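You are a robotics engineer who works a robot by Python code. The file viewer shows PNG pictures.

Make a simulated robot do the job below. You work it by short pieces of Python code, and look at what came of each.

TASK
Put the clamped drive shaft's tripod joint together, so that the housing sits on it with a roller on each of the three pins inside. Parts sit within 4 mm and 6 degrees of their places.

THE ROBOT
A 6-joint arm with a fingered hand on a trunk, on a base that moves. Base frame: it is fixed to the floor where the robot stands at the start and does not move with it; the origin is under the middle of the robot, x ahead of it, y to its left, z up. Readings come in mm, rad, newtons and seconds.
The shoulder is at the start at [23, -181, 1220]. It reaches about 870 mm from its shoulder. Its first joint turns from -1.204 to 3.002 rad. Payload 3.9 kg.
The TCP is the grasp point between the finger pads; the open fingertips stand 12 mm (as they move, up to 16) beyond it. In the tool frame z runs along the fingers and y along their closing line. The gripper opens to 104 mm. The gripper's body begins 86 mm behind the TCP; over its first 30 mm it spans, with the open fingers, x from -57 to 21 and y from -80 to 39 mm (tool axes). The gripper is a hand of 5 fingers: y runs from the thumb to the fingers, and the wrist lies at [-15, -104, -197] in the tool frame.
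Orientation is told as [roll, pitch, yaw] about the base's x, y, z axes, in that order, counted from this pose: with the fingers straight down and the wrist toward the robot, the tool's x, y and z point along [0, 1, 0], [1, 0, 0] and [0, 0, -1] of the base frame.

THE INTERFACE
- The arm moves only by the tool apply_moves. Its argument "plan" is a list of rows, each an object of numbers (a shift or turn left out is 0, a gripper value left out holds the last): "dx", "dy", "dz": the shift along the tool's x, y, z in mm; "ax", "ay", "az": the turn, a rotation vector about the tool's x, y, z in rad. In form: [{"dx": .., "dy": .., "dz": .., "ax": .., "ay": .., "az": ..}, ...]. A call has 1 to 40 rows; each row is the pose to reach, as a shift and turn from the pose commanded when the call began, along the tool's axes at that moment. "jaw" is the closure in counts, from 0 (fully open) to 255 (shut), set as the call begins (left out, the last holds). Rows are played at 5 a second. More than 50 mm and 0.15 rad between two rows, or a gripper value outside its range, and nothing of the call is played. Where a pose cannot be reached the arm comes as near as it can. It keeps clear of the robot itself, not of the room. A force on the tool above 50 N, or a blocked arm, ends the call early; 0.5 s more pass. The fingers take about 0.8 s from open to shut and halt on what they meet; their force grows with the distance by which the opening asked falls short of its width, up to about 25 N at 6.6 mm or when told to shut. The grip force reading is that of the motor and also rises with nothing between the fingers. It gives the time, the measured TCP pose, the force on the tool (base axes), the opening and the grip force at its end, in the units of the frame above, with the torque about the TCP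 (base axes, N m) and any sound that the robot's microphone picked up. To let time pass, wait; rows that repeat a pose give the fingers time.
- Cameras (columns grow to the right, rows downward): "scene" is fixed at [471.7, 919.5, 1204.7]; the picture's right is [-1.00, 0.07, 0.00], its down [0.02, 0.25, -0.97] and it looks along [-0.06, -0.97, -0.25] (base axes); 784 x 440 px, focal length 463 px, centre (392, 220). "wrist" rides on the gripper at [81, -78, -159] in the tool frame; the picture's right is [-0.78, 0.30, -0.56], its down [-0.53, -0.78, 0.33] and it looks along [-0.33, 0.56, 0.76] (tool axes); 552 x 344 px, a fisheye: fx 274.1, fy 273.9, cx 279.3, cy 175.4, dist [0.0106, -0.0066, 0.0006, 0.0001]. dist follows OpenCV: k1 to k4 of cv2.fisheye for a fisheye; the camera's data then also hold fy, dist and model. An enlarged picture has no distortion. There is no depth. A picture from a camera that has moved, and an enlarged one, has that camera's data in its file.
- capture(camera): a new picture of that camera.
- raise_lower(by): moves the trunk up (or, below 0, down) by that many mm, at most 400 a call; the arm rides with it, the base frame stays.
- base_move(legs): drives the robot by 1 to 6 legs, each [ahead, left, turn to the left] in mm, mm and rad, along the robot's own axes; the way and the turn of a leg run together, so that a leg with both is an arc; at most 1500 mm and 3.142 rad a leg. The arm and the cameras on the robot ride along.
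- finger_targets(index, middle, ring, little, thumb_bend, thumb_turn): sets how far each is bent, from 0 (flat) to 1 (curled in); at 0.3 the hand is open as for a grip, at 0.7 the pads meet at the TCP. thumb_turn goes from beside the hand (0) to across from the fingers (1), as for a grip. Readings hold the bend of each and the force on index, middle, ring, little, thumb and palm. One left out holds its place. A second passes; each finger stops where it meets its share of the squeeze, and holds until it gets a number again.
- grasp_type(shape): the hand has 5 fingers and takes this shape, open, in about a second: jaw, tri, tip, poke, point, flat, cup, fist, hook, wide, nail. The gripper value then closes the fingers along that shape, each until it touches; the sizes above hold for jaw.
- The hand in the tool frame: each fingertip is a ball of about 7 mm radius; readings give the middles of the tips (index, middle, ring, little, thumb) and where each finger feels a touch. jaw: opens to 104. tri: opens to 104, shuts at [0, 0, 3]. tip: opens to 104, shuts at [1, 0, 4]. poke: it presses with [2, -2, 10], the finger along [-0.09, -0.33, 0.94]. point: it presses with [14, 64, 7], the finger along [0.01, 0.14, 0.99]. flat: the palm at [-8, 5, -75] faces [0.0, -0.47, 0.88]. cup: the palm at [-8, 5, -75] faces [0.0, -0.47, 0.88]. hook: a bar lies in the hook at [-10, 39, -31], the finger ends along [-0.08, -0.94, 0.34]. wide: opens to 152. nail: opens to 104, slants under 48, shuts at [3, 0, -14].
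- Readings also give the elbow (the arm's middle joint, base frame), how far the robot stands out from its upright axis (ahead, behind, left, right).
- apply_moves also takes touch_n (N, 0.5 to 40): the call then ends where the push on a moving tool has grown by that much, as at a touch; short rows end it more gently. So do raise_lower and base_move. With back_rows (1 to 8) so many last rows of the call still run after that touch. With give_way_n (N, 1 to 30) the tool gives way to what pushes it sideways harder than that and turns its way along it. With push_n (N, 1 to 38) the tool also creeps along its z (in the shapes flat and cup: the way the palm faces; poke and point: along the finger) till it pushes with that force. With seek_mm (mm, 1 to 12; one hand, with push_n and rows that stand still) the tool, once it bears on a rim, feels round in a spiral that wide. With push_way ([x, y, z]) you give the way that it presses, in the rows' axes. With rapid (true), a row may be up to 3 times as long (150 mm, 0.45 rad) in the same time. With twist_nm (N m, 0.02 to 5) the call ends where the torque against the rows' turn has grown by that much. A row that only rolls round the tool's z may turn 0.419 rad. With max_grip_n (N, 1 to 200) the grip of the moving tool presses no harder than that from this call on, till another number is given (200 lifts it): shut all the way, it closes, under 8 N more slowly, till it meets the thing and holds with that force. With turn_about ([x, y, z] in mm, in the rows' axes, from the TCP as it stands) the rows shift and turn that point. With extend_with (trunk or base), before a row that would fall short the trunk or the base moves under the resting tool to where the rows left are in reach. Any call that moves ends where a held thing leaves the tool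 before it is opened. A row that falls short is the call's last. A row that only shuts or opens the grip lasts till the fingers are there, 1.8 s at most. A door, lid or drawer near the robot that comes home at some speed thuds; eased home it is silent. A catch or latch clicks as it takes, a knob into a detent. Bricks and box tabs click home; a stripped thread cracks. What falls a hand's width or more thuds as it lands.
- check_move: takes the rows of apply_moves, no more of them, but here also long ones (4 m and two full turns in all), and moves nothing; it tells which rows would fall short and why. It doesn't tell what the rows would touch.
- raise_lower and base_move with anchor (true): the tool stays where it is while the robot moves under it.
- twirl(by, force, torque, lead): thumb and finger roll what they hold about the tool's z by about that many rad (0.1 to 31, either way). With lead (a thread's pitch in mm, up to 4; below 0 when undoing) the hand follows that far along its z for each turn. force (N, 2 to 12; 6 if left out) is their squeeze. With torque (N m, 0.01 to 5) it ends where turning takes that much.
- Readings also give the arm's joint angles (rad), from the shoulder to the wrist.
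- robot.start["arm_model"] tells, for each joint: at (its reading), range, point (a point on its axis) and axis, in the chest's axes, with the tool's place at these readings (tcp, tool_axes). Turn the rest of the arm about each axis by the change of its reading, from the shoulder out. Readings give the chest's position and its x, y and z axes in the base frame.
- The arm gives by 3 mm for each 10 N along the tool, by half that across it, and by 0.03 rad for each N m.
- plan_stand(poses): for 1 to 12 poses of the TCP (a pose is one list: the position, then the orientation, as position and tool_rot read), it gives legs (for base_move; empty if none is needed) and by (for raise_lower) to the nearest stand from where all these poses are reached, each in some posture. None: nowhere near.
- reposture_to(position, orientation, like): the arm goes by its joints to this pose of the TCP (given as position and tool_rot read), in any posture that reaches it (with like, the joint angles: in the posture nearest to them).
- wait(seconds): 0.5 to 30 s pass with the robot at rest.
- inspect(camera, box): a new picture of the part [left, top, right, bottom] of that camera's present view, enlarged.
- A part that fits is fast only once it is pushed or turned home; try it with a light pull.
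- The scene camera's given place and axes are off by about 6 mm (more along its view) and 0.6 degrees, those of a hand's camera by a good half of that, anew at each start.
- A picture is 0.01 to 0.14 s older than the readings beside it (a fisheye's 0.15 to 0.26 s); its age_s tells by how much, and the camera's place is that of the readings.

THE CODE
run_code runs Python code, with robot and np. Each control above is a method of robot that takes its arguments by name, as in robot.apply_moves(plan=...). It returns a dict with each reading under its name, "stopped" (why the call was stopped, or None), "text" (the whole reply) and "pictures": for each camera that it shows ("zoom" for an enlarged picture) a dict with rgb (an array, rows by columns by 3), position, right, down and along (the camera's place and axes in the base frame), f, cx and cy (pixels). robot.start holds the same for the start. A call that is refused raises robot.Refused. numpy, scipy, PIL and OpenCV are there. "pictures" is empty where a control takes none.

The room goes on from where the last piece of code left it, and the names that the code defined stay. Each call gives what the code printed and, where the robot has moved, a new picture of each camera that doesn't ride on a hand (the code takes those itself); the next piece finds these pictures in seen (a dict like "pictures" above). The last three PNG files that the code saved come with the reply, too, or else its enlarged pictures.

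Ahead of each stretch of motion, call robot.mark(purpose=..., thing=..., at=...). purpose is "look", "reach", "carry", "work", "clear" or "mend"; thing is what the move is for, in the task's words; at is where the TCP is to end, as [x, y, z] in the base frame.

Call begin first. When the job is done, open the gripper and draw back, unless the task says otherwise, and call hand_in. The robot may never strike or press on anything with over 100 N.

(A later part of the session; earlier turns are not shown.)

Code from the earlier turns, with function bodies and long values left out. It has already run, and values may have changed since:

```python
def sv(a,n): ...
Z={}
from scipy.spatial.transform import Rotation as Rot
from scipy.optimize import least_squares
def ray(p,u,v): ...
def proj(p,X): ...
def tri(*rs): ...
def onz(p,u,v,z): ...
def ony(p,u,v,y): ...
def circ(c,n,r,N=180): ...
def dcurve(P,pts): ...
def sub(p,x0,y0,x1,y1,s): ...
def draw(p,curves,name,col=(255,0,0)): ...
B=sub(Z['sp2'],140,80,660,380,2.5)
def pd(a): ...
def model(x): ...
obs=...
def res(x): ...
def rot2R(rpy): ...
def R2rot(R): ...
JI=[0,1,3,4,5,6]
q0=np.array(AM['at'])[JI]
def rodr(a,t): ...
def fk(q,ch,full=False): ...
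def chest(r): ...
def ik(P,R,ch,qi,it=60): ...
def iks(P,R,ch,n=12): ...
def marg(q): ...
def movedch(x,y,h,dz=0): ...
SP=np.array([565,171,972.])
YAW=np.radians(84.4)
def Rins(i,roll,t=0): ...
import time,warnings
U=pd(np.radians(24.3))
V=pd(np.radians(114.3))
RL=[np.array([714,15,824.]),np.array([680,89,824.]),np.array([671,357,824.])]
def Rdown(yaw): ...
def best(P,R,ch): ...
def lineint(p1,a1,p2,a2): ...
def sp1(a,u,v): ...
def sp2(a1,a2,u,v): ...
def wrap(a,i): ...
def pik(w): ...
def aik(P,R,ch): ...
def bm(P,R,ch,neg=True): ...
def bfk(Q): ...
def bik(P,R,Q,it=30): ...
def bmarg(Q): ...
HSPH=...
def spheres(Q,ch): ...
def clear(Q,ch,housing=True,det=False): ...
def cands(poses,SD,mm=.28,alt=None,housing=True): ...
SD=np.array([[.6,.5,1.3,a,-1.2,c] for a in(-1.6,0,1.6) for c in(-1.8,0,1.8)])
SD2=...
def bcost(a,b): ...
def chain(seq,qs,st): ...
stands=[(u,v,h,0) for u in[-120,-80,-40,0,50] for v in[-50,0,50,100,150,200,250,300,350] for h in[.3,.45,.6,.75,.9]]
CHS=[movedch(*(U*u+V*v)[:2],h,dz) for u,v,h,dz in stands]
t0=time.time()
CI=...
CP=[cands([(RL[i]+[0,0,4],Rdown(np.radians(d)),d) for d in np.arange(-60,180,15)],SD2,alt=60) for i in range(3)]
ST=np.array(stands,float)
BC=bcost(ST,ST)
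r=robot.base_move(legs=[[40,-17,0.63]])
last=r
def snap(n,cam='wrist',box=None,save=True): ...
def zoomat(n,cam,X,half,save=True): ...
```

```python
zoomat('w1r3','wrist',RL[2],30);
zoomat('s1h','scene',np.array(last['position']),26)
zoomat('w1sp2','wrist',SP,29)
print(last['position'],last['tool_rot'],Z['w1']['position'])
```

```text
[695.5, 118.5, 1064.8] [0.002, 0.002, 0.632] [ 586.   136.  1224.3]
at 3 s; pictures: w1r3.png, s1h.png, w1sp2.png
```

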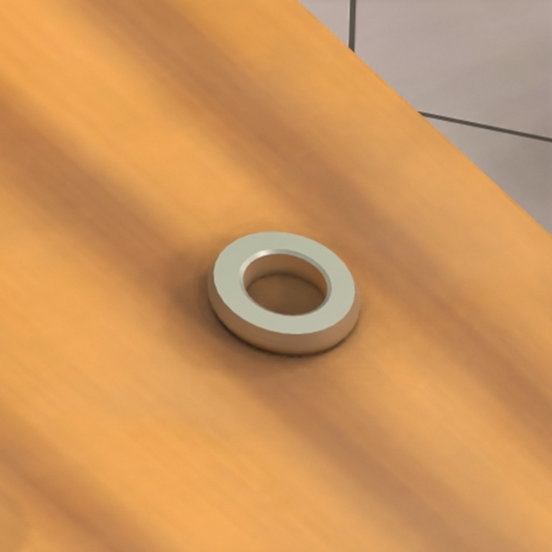

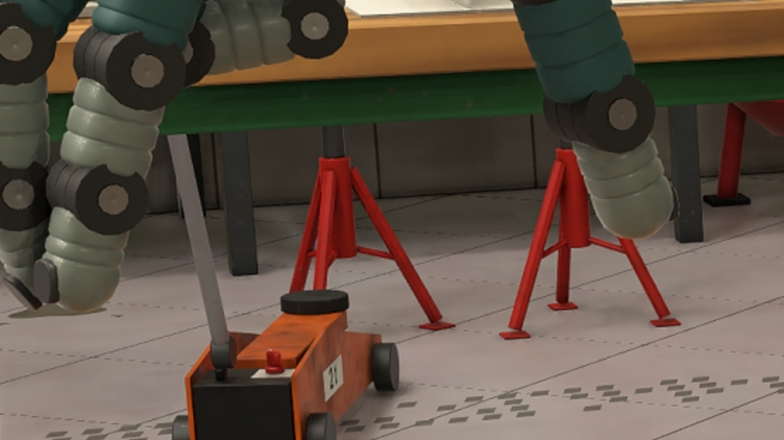

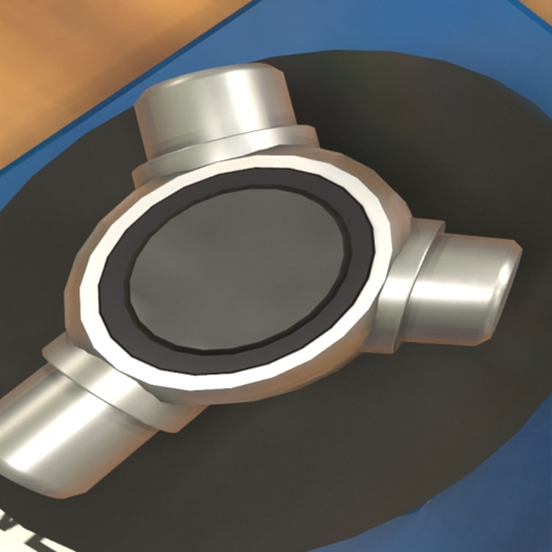

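```python
def corr(p,c):
    cam=p.get('cam'); d=c[:6] if cam=='scene' else c[6:12]
    M=np.c_[p['right'],p['down'],p['along']]; q=dict(p)
    q['position']=np.array(p['position'])+M@d[:3]; M=M@Rot.from_rotvec(np.array(d[3:])/1000).as_matrix()
    q['right'],q['down'],q['along']=M.T; return q
for k in ['sp','all','hs','r12','r3','base','sp2','hand0','hand1','room']: Z[k]['cam']='scene'
for k in ['w0','w0z','hand1w']: Z[k]['cam']='wrist'
B['cam']='scene';Z['B']=B
def tool(r): return np.array(r['position'],float),rot2R(r['tool_rot'])
def t2w(r,x): P,R=tool(r); return P+R@np.array(x,float)
st1=dict(position=[599.0,-288.1,1065.3],tool_rot=[0,.002,0])
PTS={'r1':[('r12',304,106),('w0z',434.5,327),('w1r',388,326.5)],'r2':[('r12',409,277),('w0z',222.5,268),('w1r',193.5,178)],'r3':[('r3',384,180),('w1r3',284.5,282)],
'A':[('r12',568,388),('base',169,172.5),('w1r',12,92)],'B':[('base',274,337.5),('w1sp',384,56)],'C':[('base',628,254),('w1sp',17,313)],'D':[('base',487,109),('w1sp',369,529)]}
KN=[('s1h',84,277,t2w(last,last['fingertips'][0]),1.),('s1h',634,203,t2w(last,last['fingertips'][4]),1.),('hand1',267,374,t2w(st1,[9.5,57.9,2.8]),1.),('hand1',555,372,t2w(st1,[0,-58.8,1.9]),1.)]
def smodel(x):
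    cx,cy,cz,yaw,Le,re,rp,Ls,rs,ht,rt,ch,hk,rk=x
    c=np.array([cx,cy,cz]); m={}
    for i in range(3):
        n=pd(yaw+i*2*np.pi/3)
        m['e%d'%i]=circ(c+n*Le,n,re,90); m['c%d'%i]=circ(c+n*(Le-ch),n,rp,90); m['b%d'%i]=circ(c+n*Ls,n,rp,90); m['s%d'%i]=circ(c+n*Ls,n,rs,90)
    m['t']=circ(c+[0,0,ht],[0,0,1],rt,90); m['k']=circ(c+[0,0,hk],[0,0,1],rk,90)
    return m
CUR=[('B',k,v) for k,v in obs.items()]+[('B','k',[(312,160),(893,128),(580,236)]),('w1sp2','k',[(98,293),(376,242),(268,167),(200,375),(140,205),(335,320)]),
('w1sp2','s0',[(133,178),(315,127)]),('w1sp2','s2',[(445,221),(398,345)]),('w1sp2','s1',[(43,352),(175,432)]),('w1sp2','c0',[(135,100),(283,70)]),('w1sp2','c2',[(513,240),(478,346)]),('w1sp2','c1',[(62,498)]),('w1sp','c1',[(123,347)])]
names=list(PTS)
xs0=np.array([565,171,972,1.473,30,6.8,7.95,19,9.5,12.5,10.9,1.1,10.5,14])
x0=np.r_[np.zeros(12),xs0,np.concatenate([tri(*[ray(Z[a],u,v) for a,u,v in PTS[n]])[0] for n in names])]
def mmpp(p,X): return ((np.array(X)-p['position'])@p['along'])/p['f']
def bares(x):
    c=x[:12]; C={}
    def cam(a):
        if a not in C: C[a]=corr(Z[a],c)
        return C[a]
    o=[c/np.array([4,4,6,7,7,7,2,2,2,4,4,4])]; X=dict(zip(names,x[26:].reshape(-1,3)))
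    for n in names:
        for a,u,v in PTS[n]: p=cam(a); o.append((proj(p,X[n])[0]-[u,v])*mmpp(p,X[n])/.3)
    for a,u,v,P,sg in KN: p=cam(a); o.append((proj(p,P)[0]-[u,v])*mmpp(p,P)/sg)
    m=smodel(x[12:26])
    for a,k,v in CUR: p=cam(a); o.append(dcurve(proj(p,m[k]),v)*mmpp(p,x[12:15])/.25)
    o.append([(X['r1'][2]-X['r2'][2])/.1,(X['r1'][2]-X['r3'][2])/.1]+[(X['A'][2]-X[k][2])/.1 for k in 'BCD'])
    o.append((np.mean([X[k] for k in 'ABCD'],0)[:2]-x[12:14])/.5)
    o.append([(x[23]-1.1)/.2])
    return np.concatenate(o)
def runba(x0):
    global XB,CAL,LM,SP,YAW
    s=least_squares(bares,x0,loss='soft_l1',x_scale=np.r_[np.ones(15),.02,np.ones(len(x0)-16)]);XB=s.x;CAL=XB[:12]
    sd=np.sqrt(np.diag(np.linalg.inv(s.jac.T@s.jac)))
    print('cal',CAL,'\nsd',sd[:16],'\nspider',XB[12:26],np.degrees(XB[15]),'rms',np.sqrt((s.fun**2).mean()),np.abs(s.fun).max())
    LM=dict(zip(names,XB[26:].reshape(-1,3)));print(LM,sd[26:29]);SP=XB[12:15].copy();YAW=XB[15]
    return s
s=runba(x0);print(s.fun.round(1))
draw(corr(sub(Z['w1sp2'],0,0,552,552,2),CAL),smodel(XB[12:26]).values(),'fit.png')
```

```text
cal [-2.58 -0.08  0.43  4.85 11.55 -8.81  0.2  -0.   -1.28  0.98 -1.09 -6.97] 
sd [2.44 1.39 1.98 1.27 2.24 2.03 1.25 1.26 0.82 2.34 2.19 1.96 1.02 1.17 0.79 0.  ] 
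spider [557.72 169.96 974.22   1.47  30.06   6.69   7.91  18.91   9.6   12.48  10.88   1.12  10.47  13.91] 84.27169313294254 rms 0.8581286236398133 4.57869467486388
{'r1': array([705.94,  13.91, 831.54]), 'r2': array([672.15,  87.47, 831.54]), 'r3': array([664.16, 356.4 , 831.53]), 'A': array([637.54, 136.18, 834.34]), 'B': array([585.3 , 252.08, 834.34]), 'C': array([478.76, 203.88, 834.33]), 'D': array([530.76,  88.25, 834.37])} [1.17 1.62 0.96]
[-0.6 -0.   0.1  0.7  1.6 -1.3  0.1 -0.  -0.6  0.2 -0.3 -1.7 -0.1  0.  -0.   0.  -0.1  0.1  0.1 -0.1 -0.   0.2  0.1 -0.2  0.  -0.   0.  -0.1 -0.3
 -0.5  1.4  0.6  0.4 -0.2  0.3 -0.1  0.1 -0.1 -0.9 -0.4 -0.5  0.1  0.3  0.9  0.3  0.2 -1.2  0.4  1.5  0.5 -0.5 -0.2  0.9 -1.4  0.1 -0.3  0.1  0.4
 -0.8  0.5  0.3 -0.  -0.6 -0.5 -0.6  0.3  0.  -0.1 -0.2  0.4 -0.2 -0.5  0.4 -1.2 -0.2 -1.5 -0.5 -1.6  0.  -0.1 -0.6 -0.1  0.8  0.6 -0.3  0.7  0.4
 -0.2  0.4 -0.5 -0.1  4.6 -1.8 -2.  -1.1  0.9 -0.2 -0.1 -0.4  0.  -0.5  1.1  0.5 -4.   0.9 -0.   0.   0.   0.2 -0.2  0.7  0.3  0.1]
at 3 s; pictures: fit.png
```

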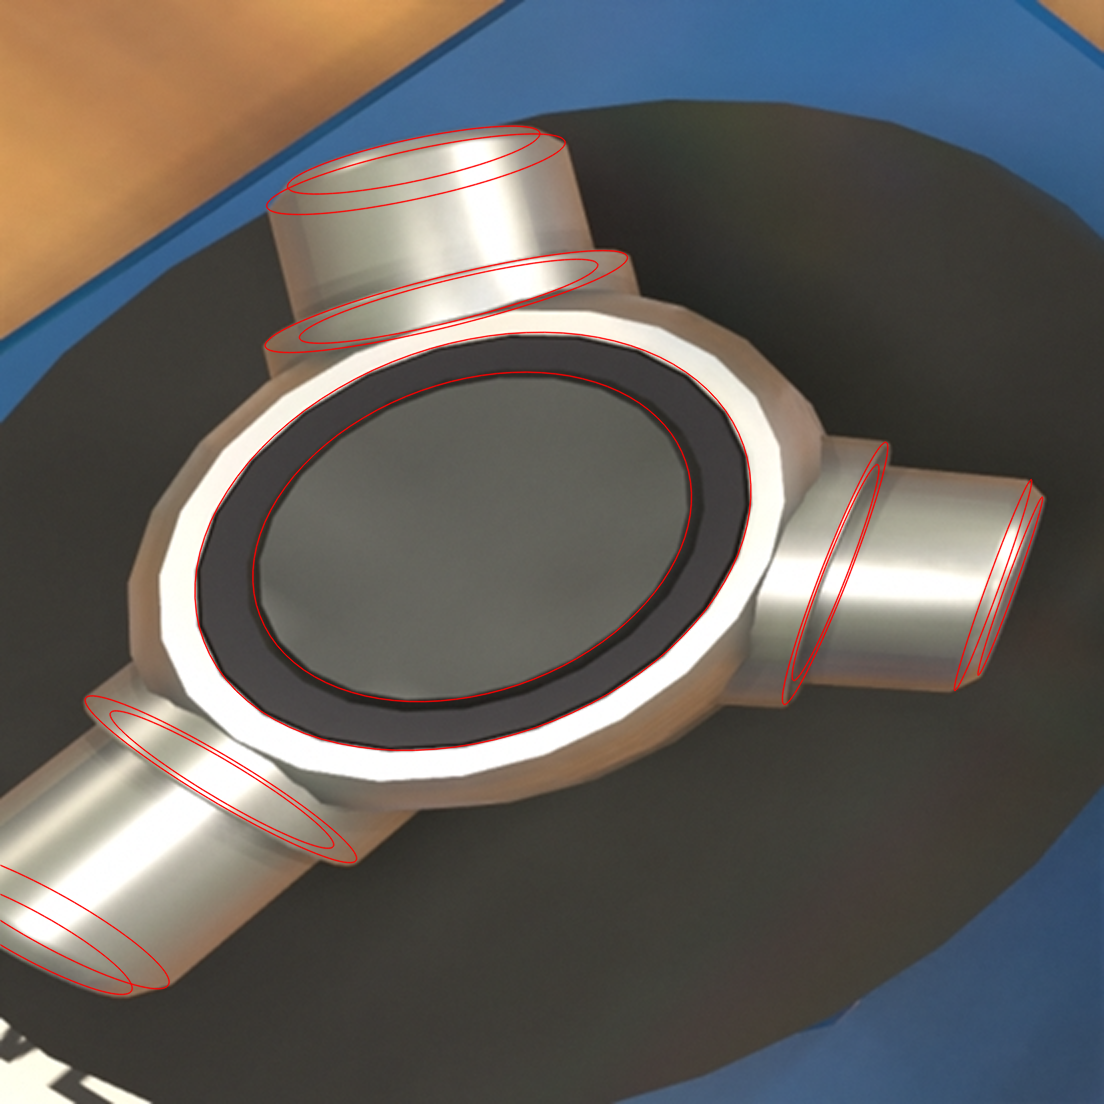

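```python
def rmodel(c,n,x=None):
    # c: centre of the roller, n: axis toward the seen face
    T,rf,rm,rb,rc=RD if x is None else x; n=np.array(n,float);c=np.array(c,float)
    return {'f':circ(c+n*T/2,n,rf,90),'g':circ(c-n*T/2,n,rf,90),'m':circ(c,n,rm,90),'i':circ(c+n*T/2,n,rc,90),'j':circ(c+n*(T/2-(rc-rb)),n,rb,90),'h':circ(c-n*(T/2-(rc-rb)),n,rb,90)}
p3=corr(Z['r3'],CAL);p3w=corr(Z['w1r3'],CAL)
ob=[(p3,'f',[(234,212),(534,150),(440,97),(330,265),(300,131),(480,218)]),(p3,'i',[(286,200),(483,160),(420,124),(350,236)]),(p3,'j',[(420,137),(296,203)]),(p3,'m',[(225,258),(550,200)]),(p3,'g',[(340,365),(450,340),(260,343)]),(p3,'h',[(385,227)]),(p3w,'h',[(290,272)])]
def rr(x):
    m=rmodel(np.r_[x[:2],LM['r3'][2]-x[2]/2],[0,0,1],x[2:]); return np.concatenate([dcurve(proj(p,m[k]),v) for p,k,v in ob])
s=least_squares(rr,[664,356,11,14,15,8.2,9]);print(s.x,s.fun);RD=s.x[2:]
draw(p3,rmodel(np.r_[s.x[:2],LM['r3'][2]-RD[0]/2],[0,0,1]).values(),'fit.png')
TZ=LM['r3'][2]-RD[0];print(TZ)
def qof(r): return np.array(r['joint angles'])[JI]
CMD=tool(last)
def rows_from(poses):
    P0,Rc=CMD; o=[]
    for P,R in poses:
        d=Rc.T@(P-P0);a=Rot.from_matrix(Rc.T@R).as_rotvec()
        o.append(dict(dx=float(d[0]),dy=float(d[1]),dz=float(d[2]),ax=float(a[0]),ay=float(a[1]),az=float(a[2])))
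    return o
def resample(dense,v=36,w=.12,ease=True):
    # dense list of poses -> rows with eased speed
    s=[0]
    for (a,A),(b,Bm) in zip(dense[:-1],dense[1:]): s.append(s[-1]+max(np.linalg.norm(b-a)/v,Rot.from_matrix(A.T@Bm).magnitude()/w,1e-9))
    s=np.array(s);L=s[-1]
    n=int(np.ceil(L))+(2 if ease else 0); wts=np.ones(n)
    if ease and n>=4: wts[0]=.45;wts[-1]=.25;wts[-2]=.6
    t=np.cumsum(wts)/wts.sum()*L
    from scipy.spatial.transform import Slerp
    sl=Slerp(s,Rot.from_matrix(np.array([d[1] for d in dense])));PP=np.array([d[0] for d in dense]);t=np.minimum(t,L)
    return [(np.array([np.interp(x,s,PP[:,k]) for k in range(3)]),sl(x).as_matrix()) for x in t]
def bez(pts,t):
    pts=[np.array(p,float) for p in pts]
    while len(pts)>1: pts=[a*(1-t)+b*t for a,b in zip(pts[:-1],pts[1:])]
    return pts[0]
def sstep(t,a,b): x=np.clip((t-a)/(b-a),0,1);return x*x*(3-2*x)
def curve(ctrl,R1,a=0,b=1,N=80):
    P0,Rc=CMD; rv=Rot.from_matrix(Rc.T@R1).as_rotvec()
    return [(bez([P0]+list(ctrl),t),Rc@Rot.from_rotvec(rv*sstep(t,a,b)).as_matrix()) for t in np.linspace(0,1,N)]
def trace(poses,housing=True,ch=None,q=None,verbose=True):
    ch=ch or chest(last);q=qof(last) if q is None else q;Q=[];E=[]
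    for P,R in poses: q,e=ik(P,R,ch,q);Q.append(q);E.append(e)
    Q=np.array(Q);cl=clear(Q,ch,housing)
    if verbose: print('n',len(Q),'err',round(max(E),4),'margin',bmarg(Q).min().round(2),'clear',cl.min().round(),'at',cl.argmin(),'maxstep',np.abs(np.diff(Q,axis=0)).max().round(2) if len(Q)>1 else 0,'qend',Q[-1])
    return Q
def show(r):
    print({k:r[k] for k in ['clock','position','tool_rot','contact_force','wrist_torque','gripper_width','finger_force','finger forces','stopped'] if k in r}); print(r['fingertips'][:2],r['fingertips'][4],r['joint angles'])
    ex=[l for l in r['text'].split('\n') if l.split(':')[0] not in r]; print(ex)
def play(poses,**kw):
    global last,CMD
    r=robot.apply_moves(plan=rows_from(poses),**kw);last=r
    CMD=tool(r) if (r['stopped'] or kw.get('push_n') or kw.get('give_way_n')) else poses[-1]
    show(r);return r
ch=chest(last)
for yw in [30,45,60,75]:
    q,e=ik(LM['r1']+[0,0,0],Rdown(np.radians(yw)),ch,qof(last));print(yw,q,e,clear(q[None],ch))
for d in [-60,-75,-90,-105]:
    for rad in [25,65]:
        q,e=ik(SP+pd(YAW+4*np.pi/3)*rad,Rins(2,np.radians(d)),ch,[.5,.45,1.3,1.9,-1.4,.3]);print(d,rad,q,round(e,4),clear(q[None],ch))
```

```text
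[664.19 356.25  11.    13.64  14.9    8.19   9.01] [ 0.17  1.9   0.44  0.81 -0.36 -4.13 -0.68  0.81  0.69  1.09 -0.03 -1.02  0.08 -0.08  0.12 -2.74  1.43 -2.43  3.59]
820.5372644785953
30 [ 0.37  0.41  1.62  0.34 -1.3   0.12] 1.557034844375642e-05 [12.27]
45 [ 0.39  0.48  1.59  0.58 -1.29 -0.14] 3.496534692736377e-05 [29.2]
60 [ 0.44  0.53  1.51  0.79 -1.32 -0.43] 6.067244702049263e-07 [41.85]
75 [ 0.52  0.55  1.39  0.95 -1.41 -0.74] 4.7428938488061844e-06 [43.]
-60 25 [ 0.54  0.53  1.43  1.71 -1.51  0.84] 0.0 [12.53]
-60 65 [ 0.63  0.56  1.26  1.74 -1.58  0.75] 0.0 [52.27]
-75 25 [ 0.51  0.54  1.39  1.85 -1.41  0.55] 0.0 [12.4]
-75 65 [ 0.61  0.57  1.21  1.88 -1.5   0.47] 0.0 [52.2]
-90 25 [ 0.51  0.53  1.3   2.01 -1.38  0.23] 0.0001 [14.24]
-90 65 [ 0.62  0.56  1.1   2.02 -1.49  0.16] 0.0 [53.29]
-105 25 [ 0.55  0.5   1.15  2.15 -1.44 -0.1 ] 0.0 [18.14]
-105 65 [ 0.68  0.53  0.92  2.15 -1.56 -0.16] 0.0 [53.76]
at 3 s; pictures: fit.png
```

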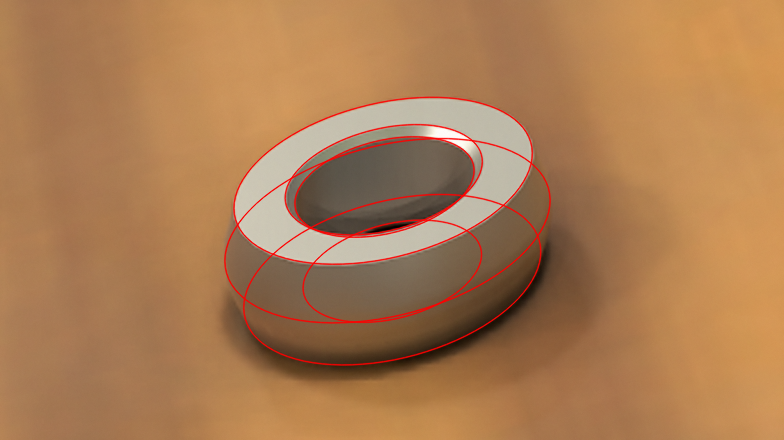

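```python
CMD=tool(last)
G=np.r_[LM['r1'][:2],TZ+38];Rg=Rdown(np.radians(58))
ps=resample(curve([G+[0,0,110],G],Rg,0,.7));trace(ps)
print(robot.check_move(plan=rows_from(ps))['text'])
robot.mark(purpose='reach',thing='first roller',at=list(G-[0,0,26]))
play(ps,jaw=130)
zoomat('w2','wrist',G-[0,0,20],60);zoomat('s2','scene',G-[0,0,15],22)
```

```text
n 9 err 0.0001 margin 0.15 clear 24.0 at 1 maxstep 0.15 qend [ 0.45  0.55  1.58  0.78 -1.37 -0.35]
every row is in reach
fingertips at the last pose, as now bent (base frame): [[729.0, 68.0, 858.0], [745.0, 59.0, 857.0], [723.0, -6.0, 916.0], [733.0, -13.0, 922.0], [674.0, -37.0, 859.0]]
{'clock': 5.4, 'position': [708.0, 12.3, 857.9], 'tool_rot': [-0.001, -0.002, 1.011], 'contact_force': [-0.4, 0.4, 0.3], 'wrist_torque': [0.0, -0.01, 0.0], 'gripper_width': 49.5, 'finger_force': 0.1, 'finger forces': [0.1, 0.0, 0.0, 0.0, 0.0, 0.1], 'stopped': None}
[[9.0, 32.9, 4.1], [-8.1, 32.5, 4.8]] [0.1, -32.2, 3.0] [0.445, 0.559, 0.0, 1.59, 0.782, -1.374, -0.346]
[]
at 6 s; pictures: scene, w2.png, s2.png
```

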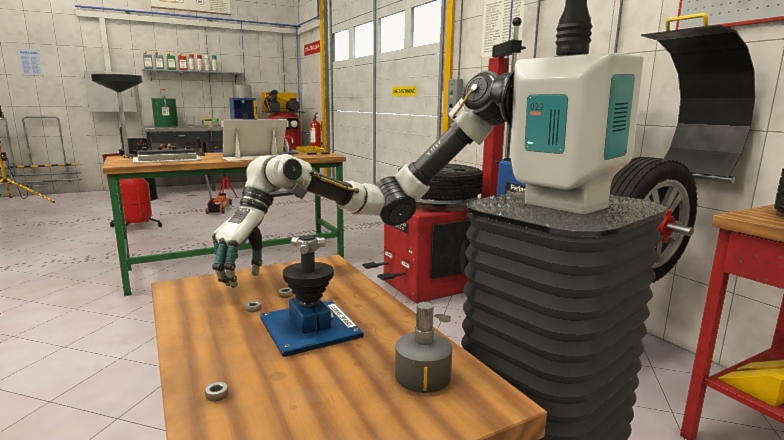

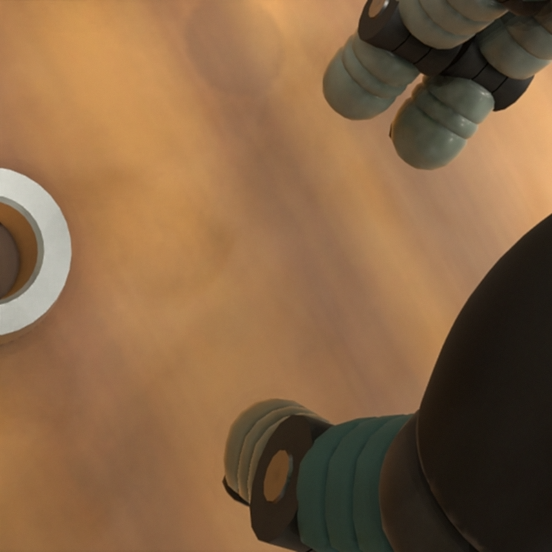

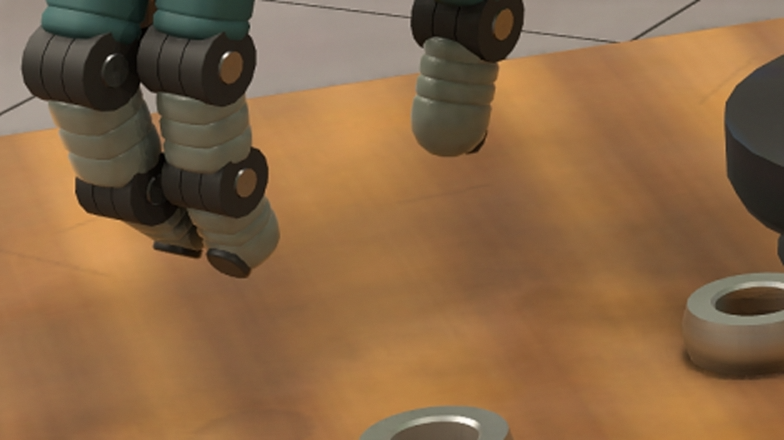

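```python
print(last['text'])
for P,R in ps: print(P,R2rot(R))
w=snap('w2f');zoomat('s2b','scene',np.array([660,30,830]),35)
p=corr(Z['s2'],CAL);print(onz(p,764,296,LM['r1'][2]), onz(p,437,432,LM['r1'][2]))
for k,(u,v) in [(0,(249,232)),(4,(446,123))]: print(proj(p,t2w(last,last['fingertips'][k])),u,v)
print(proj(p,LM['r1']))
p=corr(Z['w2'],CAL);print(onz(p,-8,250,LM['r1'][2]),proj(p,LM['r1']))
for k in (0,1,4): print(proj(p,t2w(last,last['fingertips'][k])))
```

```text
clock: 5.4
position: [708.0, 12.3, 857.9]
tool_rot: [-0.001, -0.002, 1.011]
contact_force: [-0.4, 0.4, 0.3]
wrist_torque: [0.0, -0.01, 0.0]
gripper_width: 49.5
finger_force: 0.1
shape: tri
bend: [0.5, 0.51, 0.95, 0.96, 0.51, 1.0]
finger forces: [0.1, 0.0, 0.0, 0.0, 0.0, 0.1]
fingertips: [[9.0, 32.9, 4.1], [-8.1, 32.5, 4.8], [-24.8, -6.7, -55.1], [-37.4, -7.7, -62.5], [0.1, -32.2, 3.0]]
joint angles: [0.445, 0.559, 0.0, 1.59, 0.782, -1.374, -0.346]
elbow: [383.6, -197.0, 974.2]
joints allow a turn about the tool's z of: [2.967, -1.222]
trunk travel left (down, up): [-325.0, 132.0]
robot x, y, heading: [42.3, -5.2, 0.634]
stands out: [613.0, 319.0, 284.0, 475.0]
chest position: [32.5, -16.3, 1220.4]
chest axes: [[0.8059, 0.5901, -0.0487], [-0.5907, 0.8069, 0.0032], [0.0412, 0.0261, 0.9988]]
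[ 696.56  107.86 1054.7 ] [0.   0.   0.64]
[ 698.8    85.42 1031.05] [0.   0.   0.69]
[ 700.84   65.01 1005.6 ] [0.   0.   0.78]
[702.61  47.22 978.32] [0.   0.   0.89]
[704.07  32.62 949.13] [0.   0.   0.98]
[705.14  21.9  918.3 ] [0.   0.   1.01]
[705.77  15.59 886.25] [0.   0.   1.01]
[705.92  14.05 866.71] [0.   0.   1.01]
[705.94  13.91 858.54] [0.   0.   1.01]
[619.71  22.22 831.54] [671.9   85.95 831.54]
[[236.58 244.33]] 249 232
[[441.07 129.17]] 446 123
[[342.77 287.57]]
[655.89  19.4  831.54] [[266.65 263.32]]
[[361.25  66.89]]
[[429.   118.02]]
[[280.86 430.8 ]]
at 6 s; pictures: w2f.png, s2b.png
```

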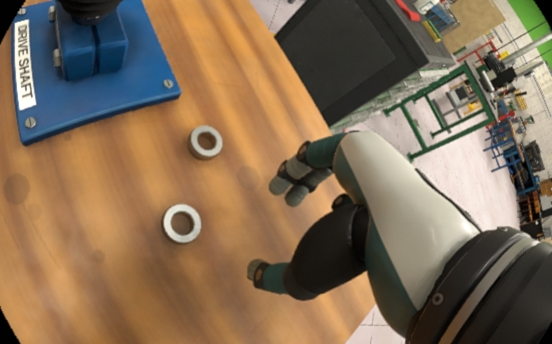

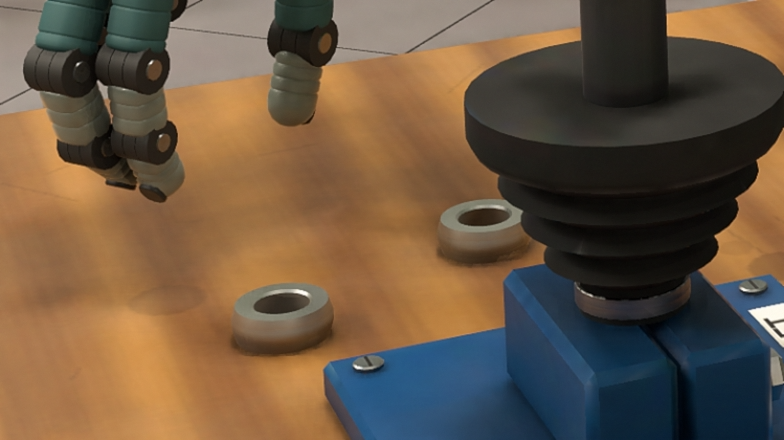

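```python
X=onz(corr(Z['w2f'],CAL),182,222,831.5);print(X)
zoomat('w2a','wrist',X,30);zoomat('w2b','wrist',LM['r2'],30);zoomat('s2c','scene',X,16)
print(onz(corr(Z['s2b'],CAL),485,215,831.5))
```

```text
[647.01  20.72 831.5 ]
[620.98  23.12 831.5 ]
at 6 s; pictures: w2a.png, w2b.png, s2c.png
```

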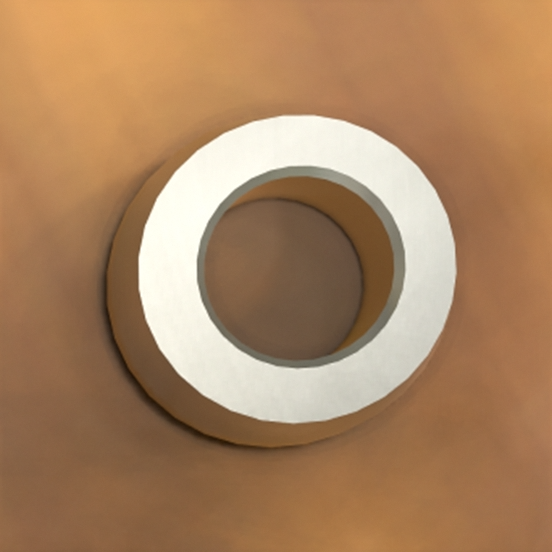

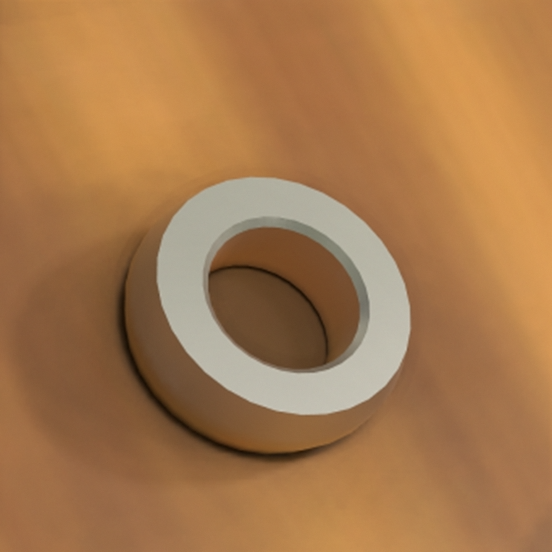

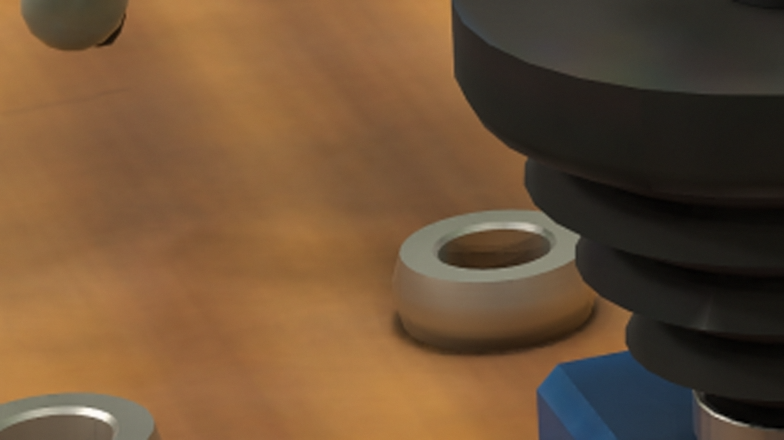

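```python
print(onz(corr(Z['w2a'],CAL),298,268,831.5),onz(corr(Z['w2b'],CAL),283,295,831.5),onz(corr(Z['s2c'],CAL),494,245,831.5),Z['w2a']['age_s'],Z['s2c']['age_s'])
r=robot.wait(seconds=0.5);last=r;show(r)
X=np.array([622,23,831.5])
zoomat('w2a','wrist',X,40);zoomat('w2b','wrist',LM['r2'],30);zoomat('s2c','scene',X,16)
```

```text
[647.09  19.61 831.5 ] [670.9   86.21 831.5 ] [621.36  23.2  831.5 ] 0.167 0.053
{'clock': 6.2, 'position': [707.6, 12.1, 857.9], 'tool_rot': [-0.001, -0.002, 1.011], 'contact_force': [0.3, 0.0, -0.5], 'wrist_torque': [0.03, 0.01, 0.0], 'gripper_width': 49.5, 'finger_force': 0.1, 'finger forces': [0.1, 0.0, 0.0, 0.0, 0.1, 0.0], 'stopped': None}
[[9.0, 32.9, 4.1], [-8.1, 32.5, 4.8]] [0.1, -32.2, 3.0] [0.443, 0.559, 0.0, 1.592, 0.782, -1.374, -0.344]
[]
at 6 s; pictures: scene, w2a.png, w2b.png, s2c.png
```

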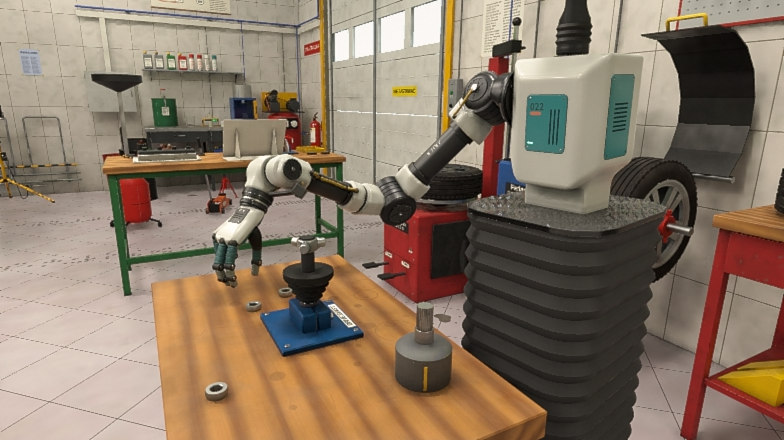

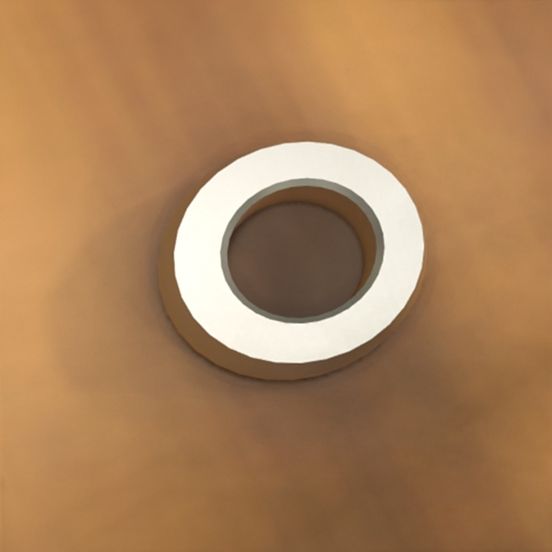

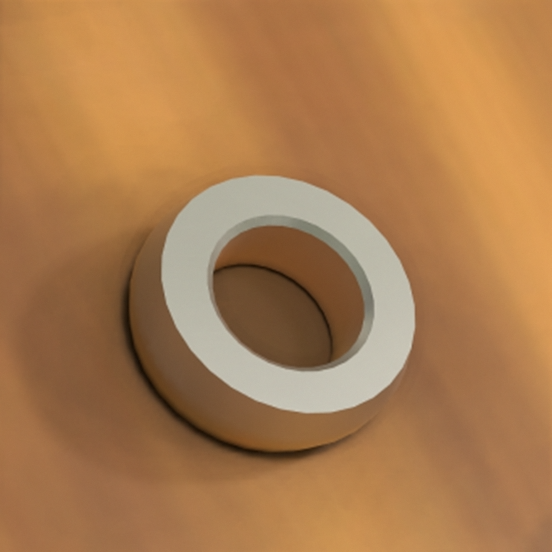

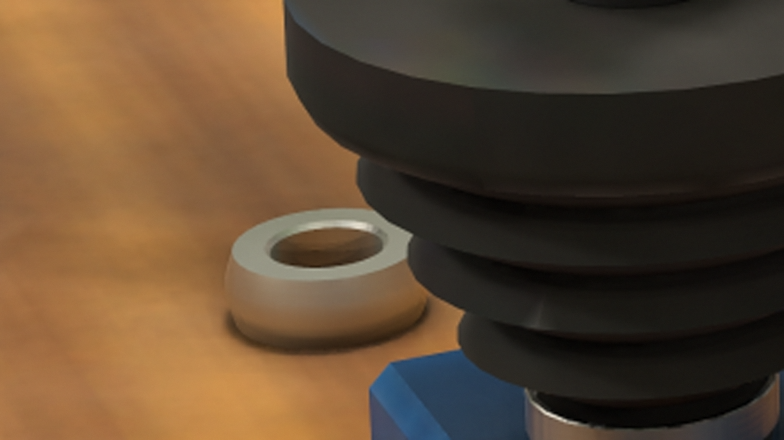

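```python
def addpt(n,ob):
    global XB,names
    PTS[n]=ob;names.append(n);XB=np.r_[XB,tri(*[ray(corr(Z[a],CAL),u,v) for a,u,v in ob])[0]]
PTS['r2'].append(('w2b',288,293.5));addpt('r1b',[('w2a',299,251.5),('s2c',327,244)])
KN=[(a,u,v,P,2.) for a,u,v,P,_ in KN]
CUR=[c for c in CUR if not(c[0]=='w1sp2' and c[1] in('s0','c1'))]
s=runba(XB)
TZ=LM['r2'][2]-11
CMD=tool(last)
G=np.r_[LM['r1b'][:2],TZ+17];Rg=Rdown(np.radians(58))
ps=resample(curve([np.r_[G[:2],862],np.r_[G[:2],858],G],Rg),v=25);trace(ps)
for P,R in ps: print(P)
```

```text
cal [-4.8  -0.01  0.41  4.61 13.33 -8.17  1.16  0.42 -0.86 -0.41 -0.05 -5.75] 
sd [1.07 1.57 1.6  1.32 1.21 1.91 0.94 0.93 0.91 1.72 1.77 1.3  0.68 0.62 1.04 0.  ] 
spider [558.63 169.25 973.88   1.47  30.06   6.7    7.93  19.03   9.48  12.47  10.88   1.15  10.45  13.94] 84.1271481610404 rms 0.6687169970788948 4.2651084656841185
{'r1': array([706.78,  12.48, 830.97]), 'r2': array([673.08,  86.19, 830.96]), 'r3': array([665.58, 355.5 , 830.97]), 'A': array([638.51, 135.11, 833.8 ]), 'B': array([586.44, 251.26, 833.8 ]), 'C': array([479.65, 203.23, 833.79]), 'D': array([531.48,  87.32, 833.82]), 'r1b': array([621.88,  22.3 , 830.89])} [0.86 0.78 1.06]
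n 7 err 0.0 margin 0.6 clear 36.0 at 6 maxstep 0.09 qend [ 0.19  0.53  1.9   0.7  -1.36 -0.19]
[699.1   13.11 858.29]
[680.2   15.36 859.01]
[661.3   17.61 859.34]
[642.41  19.86 858.58]
[624.92  21.94 852.5 ]
[621.92  22.3  841.72]
[621.88  22.3  836.96]
at 6 s; pictures: none, as the robot has not moved
```

```python
robot.mark(purpose='reach',thing='first roller',at=[G[0],G[1],832.5])
play(ps)
zoomat('w3','wrist',t2w(last,[0,0,8]),62)
p=corr(Z['w3'],CAL);draw(p,rmodel(LM['r1b']-[0,0,5.5],[0,0,1]).values(),'w3.png')
```

```text
{'clock': 8.7, 'position': [620.4, 24.0, 839.3], 'tool_rot': [-0.003, -0.002, 1.011], 'contact_force': [1.1, 0.3, -0.8], 'wrist_torque': [0.0, -0.03, 0.03], 'gripper_width': 49.5, 'finger_force': 0.0, 'finger forces': [0.0, 0.0, 0.0, 0.1, 0.0, 0.0], 'stopped': None}
[[9.0, 32.9, 4.1], [-8.1, 32.5, 4.8]] [0.1, -32.2, 3.0] [0.185, 0.52, 0.0, 1.92, 0.689, -1.37, -0.178]
[]
at 9 s; pictures: scene, w3.png
```

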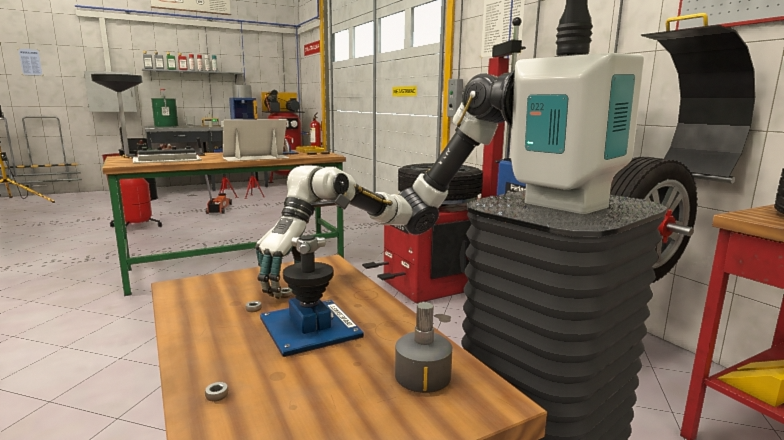

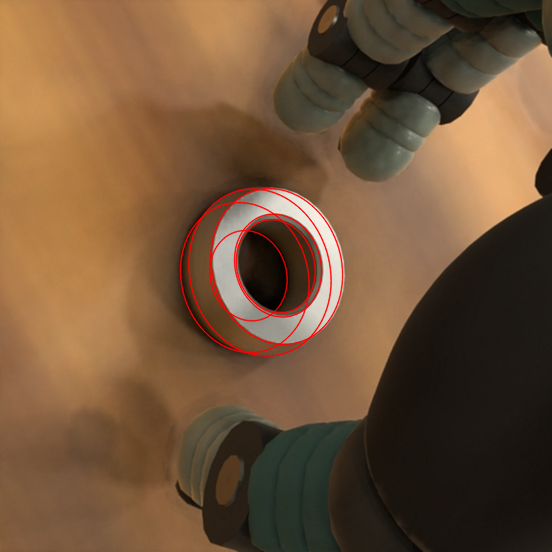

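```python
CMD=tool(last);P0=CMD[0]
ps=[(np.r_[G[:2],z],Rg) for z in [836,834,832.5,831,830]]
r=play(ps,touch_n=2.5)
```

```text
{'clock': 10.6, 'position': [622.3, 22.8, 831.8], 'tool_rot': [0.009, 0.002, 1.012], 'contact_force': [0.1, -0.9, 1.4], 'wrist_torque': [0.04, -0.03, -0.03], 'gripper_width': 51.0, 'finger_force': 0.1, 'finger forces': [0.1, 1.1, 0.1, 0.0, 0.0, 0.0], 'stopped': "stopped in row 5: the force on the tool changed by as much as was asked; the commanded pose now lies on the row's line, as far along as the tool got"}
[[9.0, 32.9, 4.1], [-8.9, 32.7, 4.0]] [-0.5, -33.8, 3.4] [0.183, 0.522, 0.0, 1.895, 0.698, -1.354, -0.19]
[]
at 11 s; pictures: scene
```

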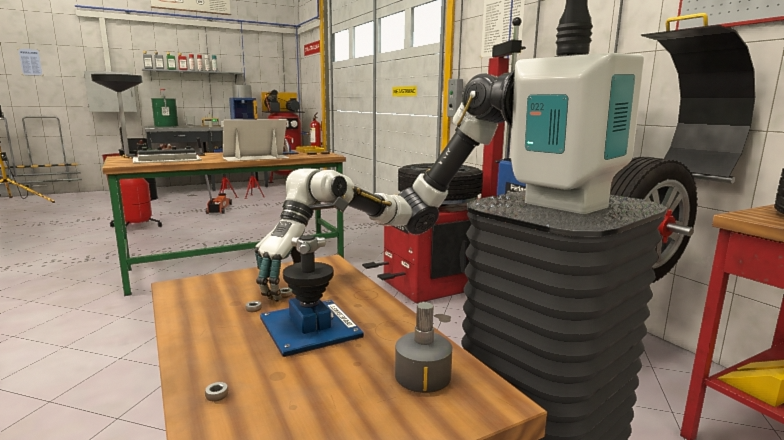

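```python
P,R=CMD
r=play([(P+[0,0,.8],R)]*3,jaw=255,max_grip_n=16)
zoomat('w4','wrist',t2w(last,[0,0,8]),50)
p=corr(Z['w4'],CAL);draw(p,rmodel(LM['r1b']-[0,0,5.5],[0,0,1]).values(),'w4.png')
```

```text
{'clock': 11.9, 'position': [622.5, 22.1, 833.2], 'tool_rot': [0.01, 0.002, 1.012], 'contact_force': [-0.1, 1.2, 1.6], 'wrist_torque': [-0.01, -0.03, 0.01], 'gripper_width': 20.2, 'finger_force': 6.2, 'finger forces': [0.7, 1.2, 0.0, 0.0, 1.4, 0.0], 'stopped': None}
[[8.6, 18.6, 5.8], [-6.9, 16.3, 4.2]] [0.9, -21.9, 4.1] [0.185, 0.524, 0.0, 1.897, 0.7, -1.358, -0.188]
[]
at 12 s; pictures: scene, w4.png
```

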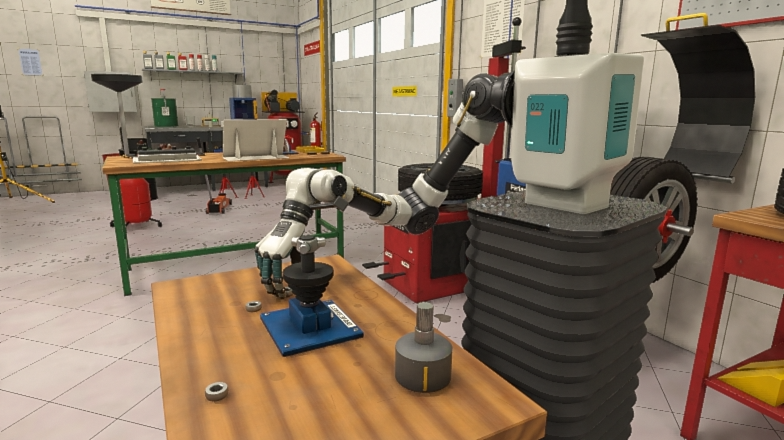

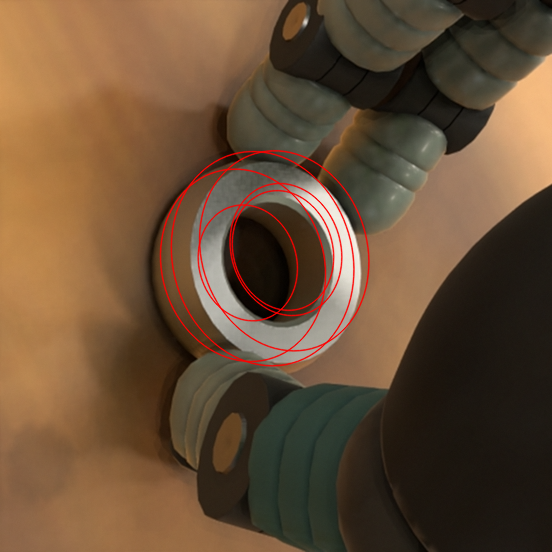

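```python
r=robot.wait(seconds=0.6);last=r;show(r)
zoomat('w4','wrist',t2w(last,[0,0,8]),50);None
```

```text
{'clock': 12.5, 'position': [622.5, 21.8, 833.2], 'tool_rot': [0.01, 0.002, 1.012], 'contact_force': [0.6, -0.2, 0.5], 'wrist_torque': [0.03, 0.02, -0.01], 'gripper_width': 20.3, 'finger_force': 11.8, 'finger forces': [5.7, 3.5, 0.0, 0.0, 9.7, 0.1], 'stopped': None}
[[8.6, 17.2, 4.3], [-8.8, 15.7, 3.7]] [-0.2, -19.4, 2.7] [0.185, 0.524, 0.0, 1.897, 0.7, -1.356, -0.188]
[]
at 13 s; pictures: scene, w4.png
```

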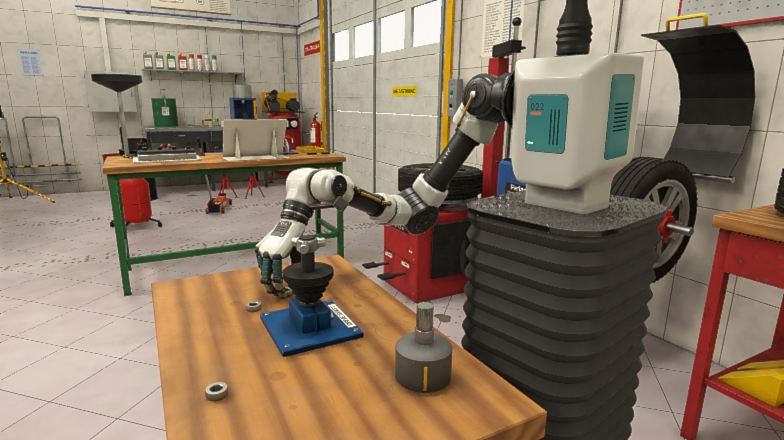

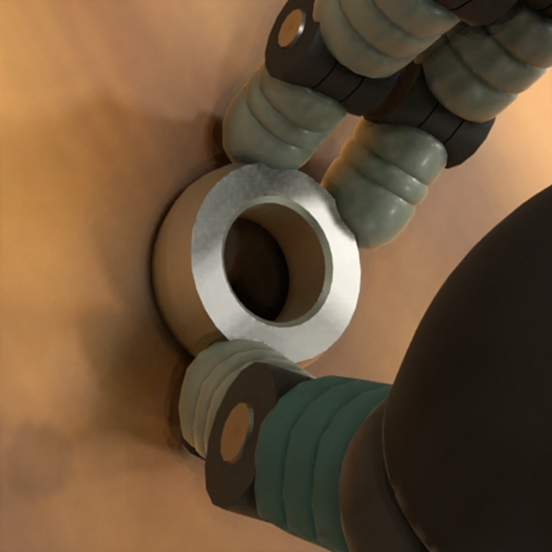

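```python
def pinpose(i,roll,rad,rc,n_t=np.array([0,0,1.])):
    R=Rins(i,np.radians(roll)); a=np.cross(n_t,[0,0,1.]); s_=np.linalg.norm(a)
    if s_>1e-9: R=R@rodr(a/s_,np.arcsin(s_))
    return SP+pd(YAW+i*2*np.pi/3)*rad-R@rc,R
CMD=tool(last);P0,Rc=CMD
rc=np.array([.6,-.5,7.7]);nt=Rc.T@[0,0,-1.];print(nt)
P1,R1=pinpose(2,-80,48,rc,nt);n2=pd(YAW+4*np.pi/3)
ps=resample(curve([P0+[0,0,110],P1+n2*75,P1],R1,.08,.92),v=25,w=.13);Q=trace(ps)
print(robot.check_move(plan=rows_from(ps))['text'])
print(np.c_[Q,clear(Q,chest(last))])
robot.mark(purpose='carry',thing='first roller',at=list(P1-n2*23))
r=play(ps)
zoomat('w5','wrist',t2w(last,[0,0,25]),70);zoomat('s5','scene',(SP+t2w(last,rc))/2,20);None
```

```text
[-0.01  0.    1.  ]
n 17 err 0.0001 margin 0.43 clear 39.0 at 0 maxstep 0.14 qend [ 0.58  0.56  1.21  1.93 -1.46  0.38]
every row is in reach
fingertips at the last pose, as now bent (base frame): [[609.0, 155.0, 978.0], [607.0, 152.0, 960.0], [643.0, 94.0, 948.0], [647.0, 88.0, 937.0], [588.0, 124.0, 975.0]]
[[ 0.2   0.54  1.9   0.72 -1.37 -0.18 39.21]
 [ 0.23  0.57  1.93  0.75 -1.42 -0.14 44.85]
 [ 0.29  0.61  1.91  0.87 -1.47 -0.07 55.42]
 [ 0.36  0.65  1.85  1.01 -1.49 -0.02 65.18]
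 [ 0.41  0.67  1.78  1.13 -1.51  0.03 71.66]
 [ 0.46  0.68  1.7   1.24 -1.52  0.06 75.82]
 [ 0.5   0.69  1.61  1.34 -1.53  0.08 78.28]
 [ 0.54  0.68  1.53  1.43 -1.54  0.11 79.48]
 [ 0.58  0.68  1.44  1.51 -1.56  0.13 79.75]
 [ 0.61  0.67  1.35  1.59 -1.57  0.15 79.24]
 [ 0.64  0.65  1.26  1.66 -1.57  0.17 78.05]
 [ 0.66  0.64  1.19  1.73 -1.58  0.2  76.11]
 [ 0.67  0.62  1.12  1.8  -1.58  0.23 73.18]
 [ 0.67  0.6   1.08  1.88 -1.56  0.27 68.61]
 [ 0.63  0.57  1.11  1.94 -1.52  0.33 60.29]
 [ 0.6   0.56  1.18  1.93 -1.48  0.37 48.69]
 [ 0.58  0.56  1.21  1.93 -1.46  0.38 42.7 ]]
{'clock': 17.3, 'position': [601.7, 137.8, 972.2], 'tool_rot': [1.574, 0.178, 0.943], 'contact_force': [-0.3, -0.6, 0.3], 'wrist_torque': [-0.01, -0.01, 0.01], 'gripper_width': 19.1, 'finger_force': 15.4, 'finger forces': [8.6, 5.5, 0.0, 0.0, 13.8, 0.1], 'stopped': None}
[[10.3, 16.0, 3.6], [-8.7, 15.0, 3.2]] [0.3, -19.0, 3.5] [0.56, 0.562, 0.0, 1.258, 1.927, -1.445, 0.401]
[]
at 17 s; pictures: scene, w5.png, s5.png
```

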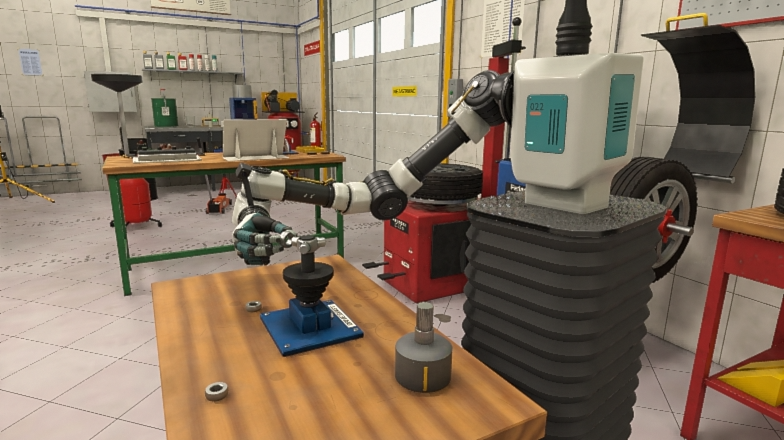

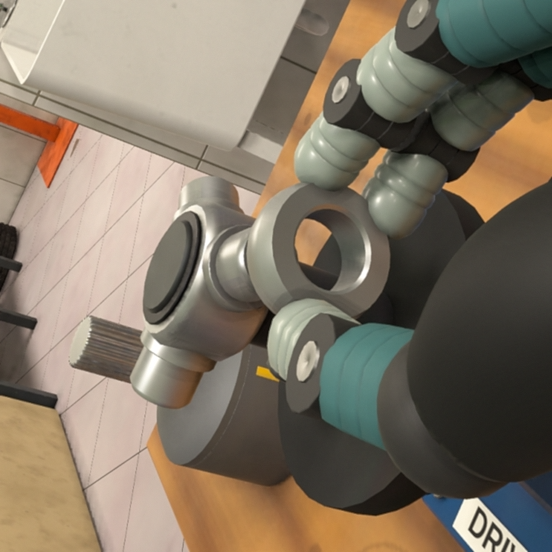

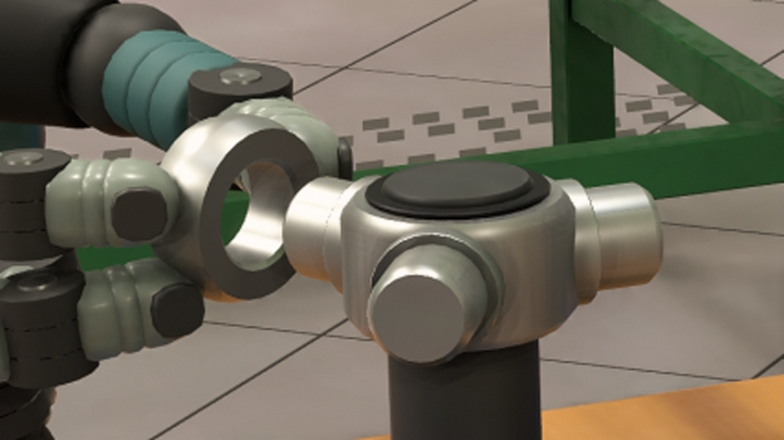

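```python
zoomat('w5','wrist',t2w(last,[0,0,28]),44,False);zoomat('s5','scene',(SP+t2w(last,rc))/2,15,False)
def big(n,s=2):
    p=Z[n];H,Wd=p['rgb'].shape[:2];q=sub(p,0,0,Wd,H,s);Z[n+'x']=q;return q
def over(n,cs,name=None,c=None):
    draw(corr(Z[n],CAL if c is None else c),cs,name or n+'.png')
big('w5');big('s5',1.6)
sm=smodel(XB[12:26]);rm=rmodel(t2w(last,rc),-tool(last)[1]@nt)
over('w5x',[sm[k] for k in('k','t','c0','c1','s1','s2')]+[rm[k] for k in 'fi'])
over('s5x',[sm[k] for k in('k','e0','c2')]+[rm[k] for k in 'gh'])
```

```text
at 17 s; pictures: w5x.png, s5x.png
```

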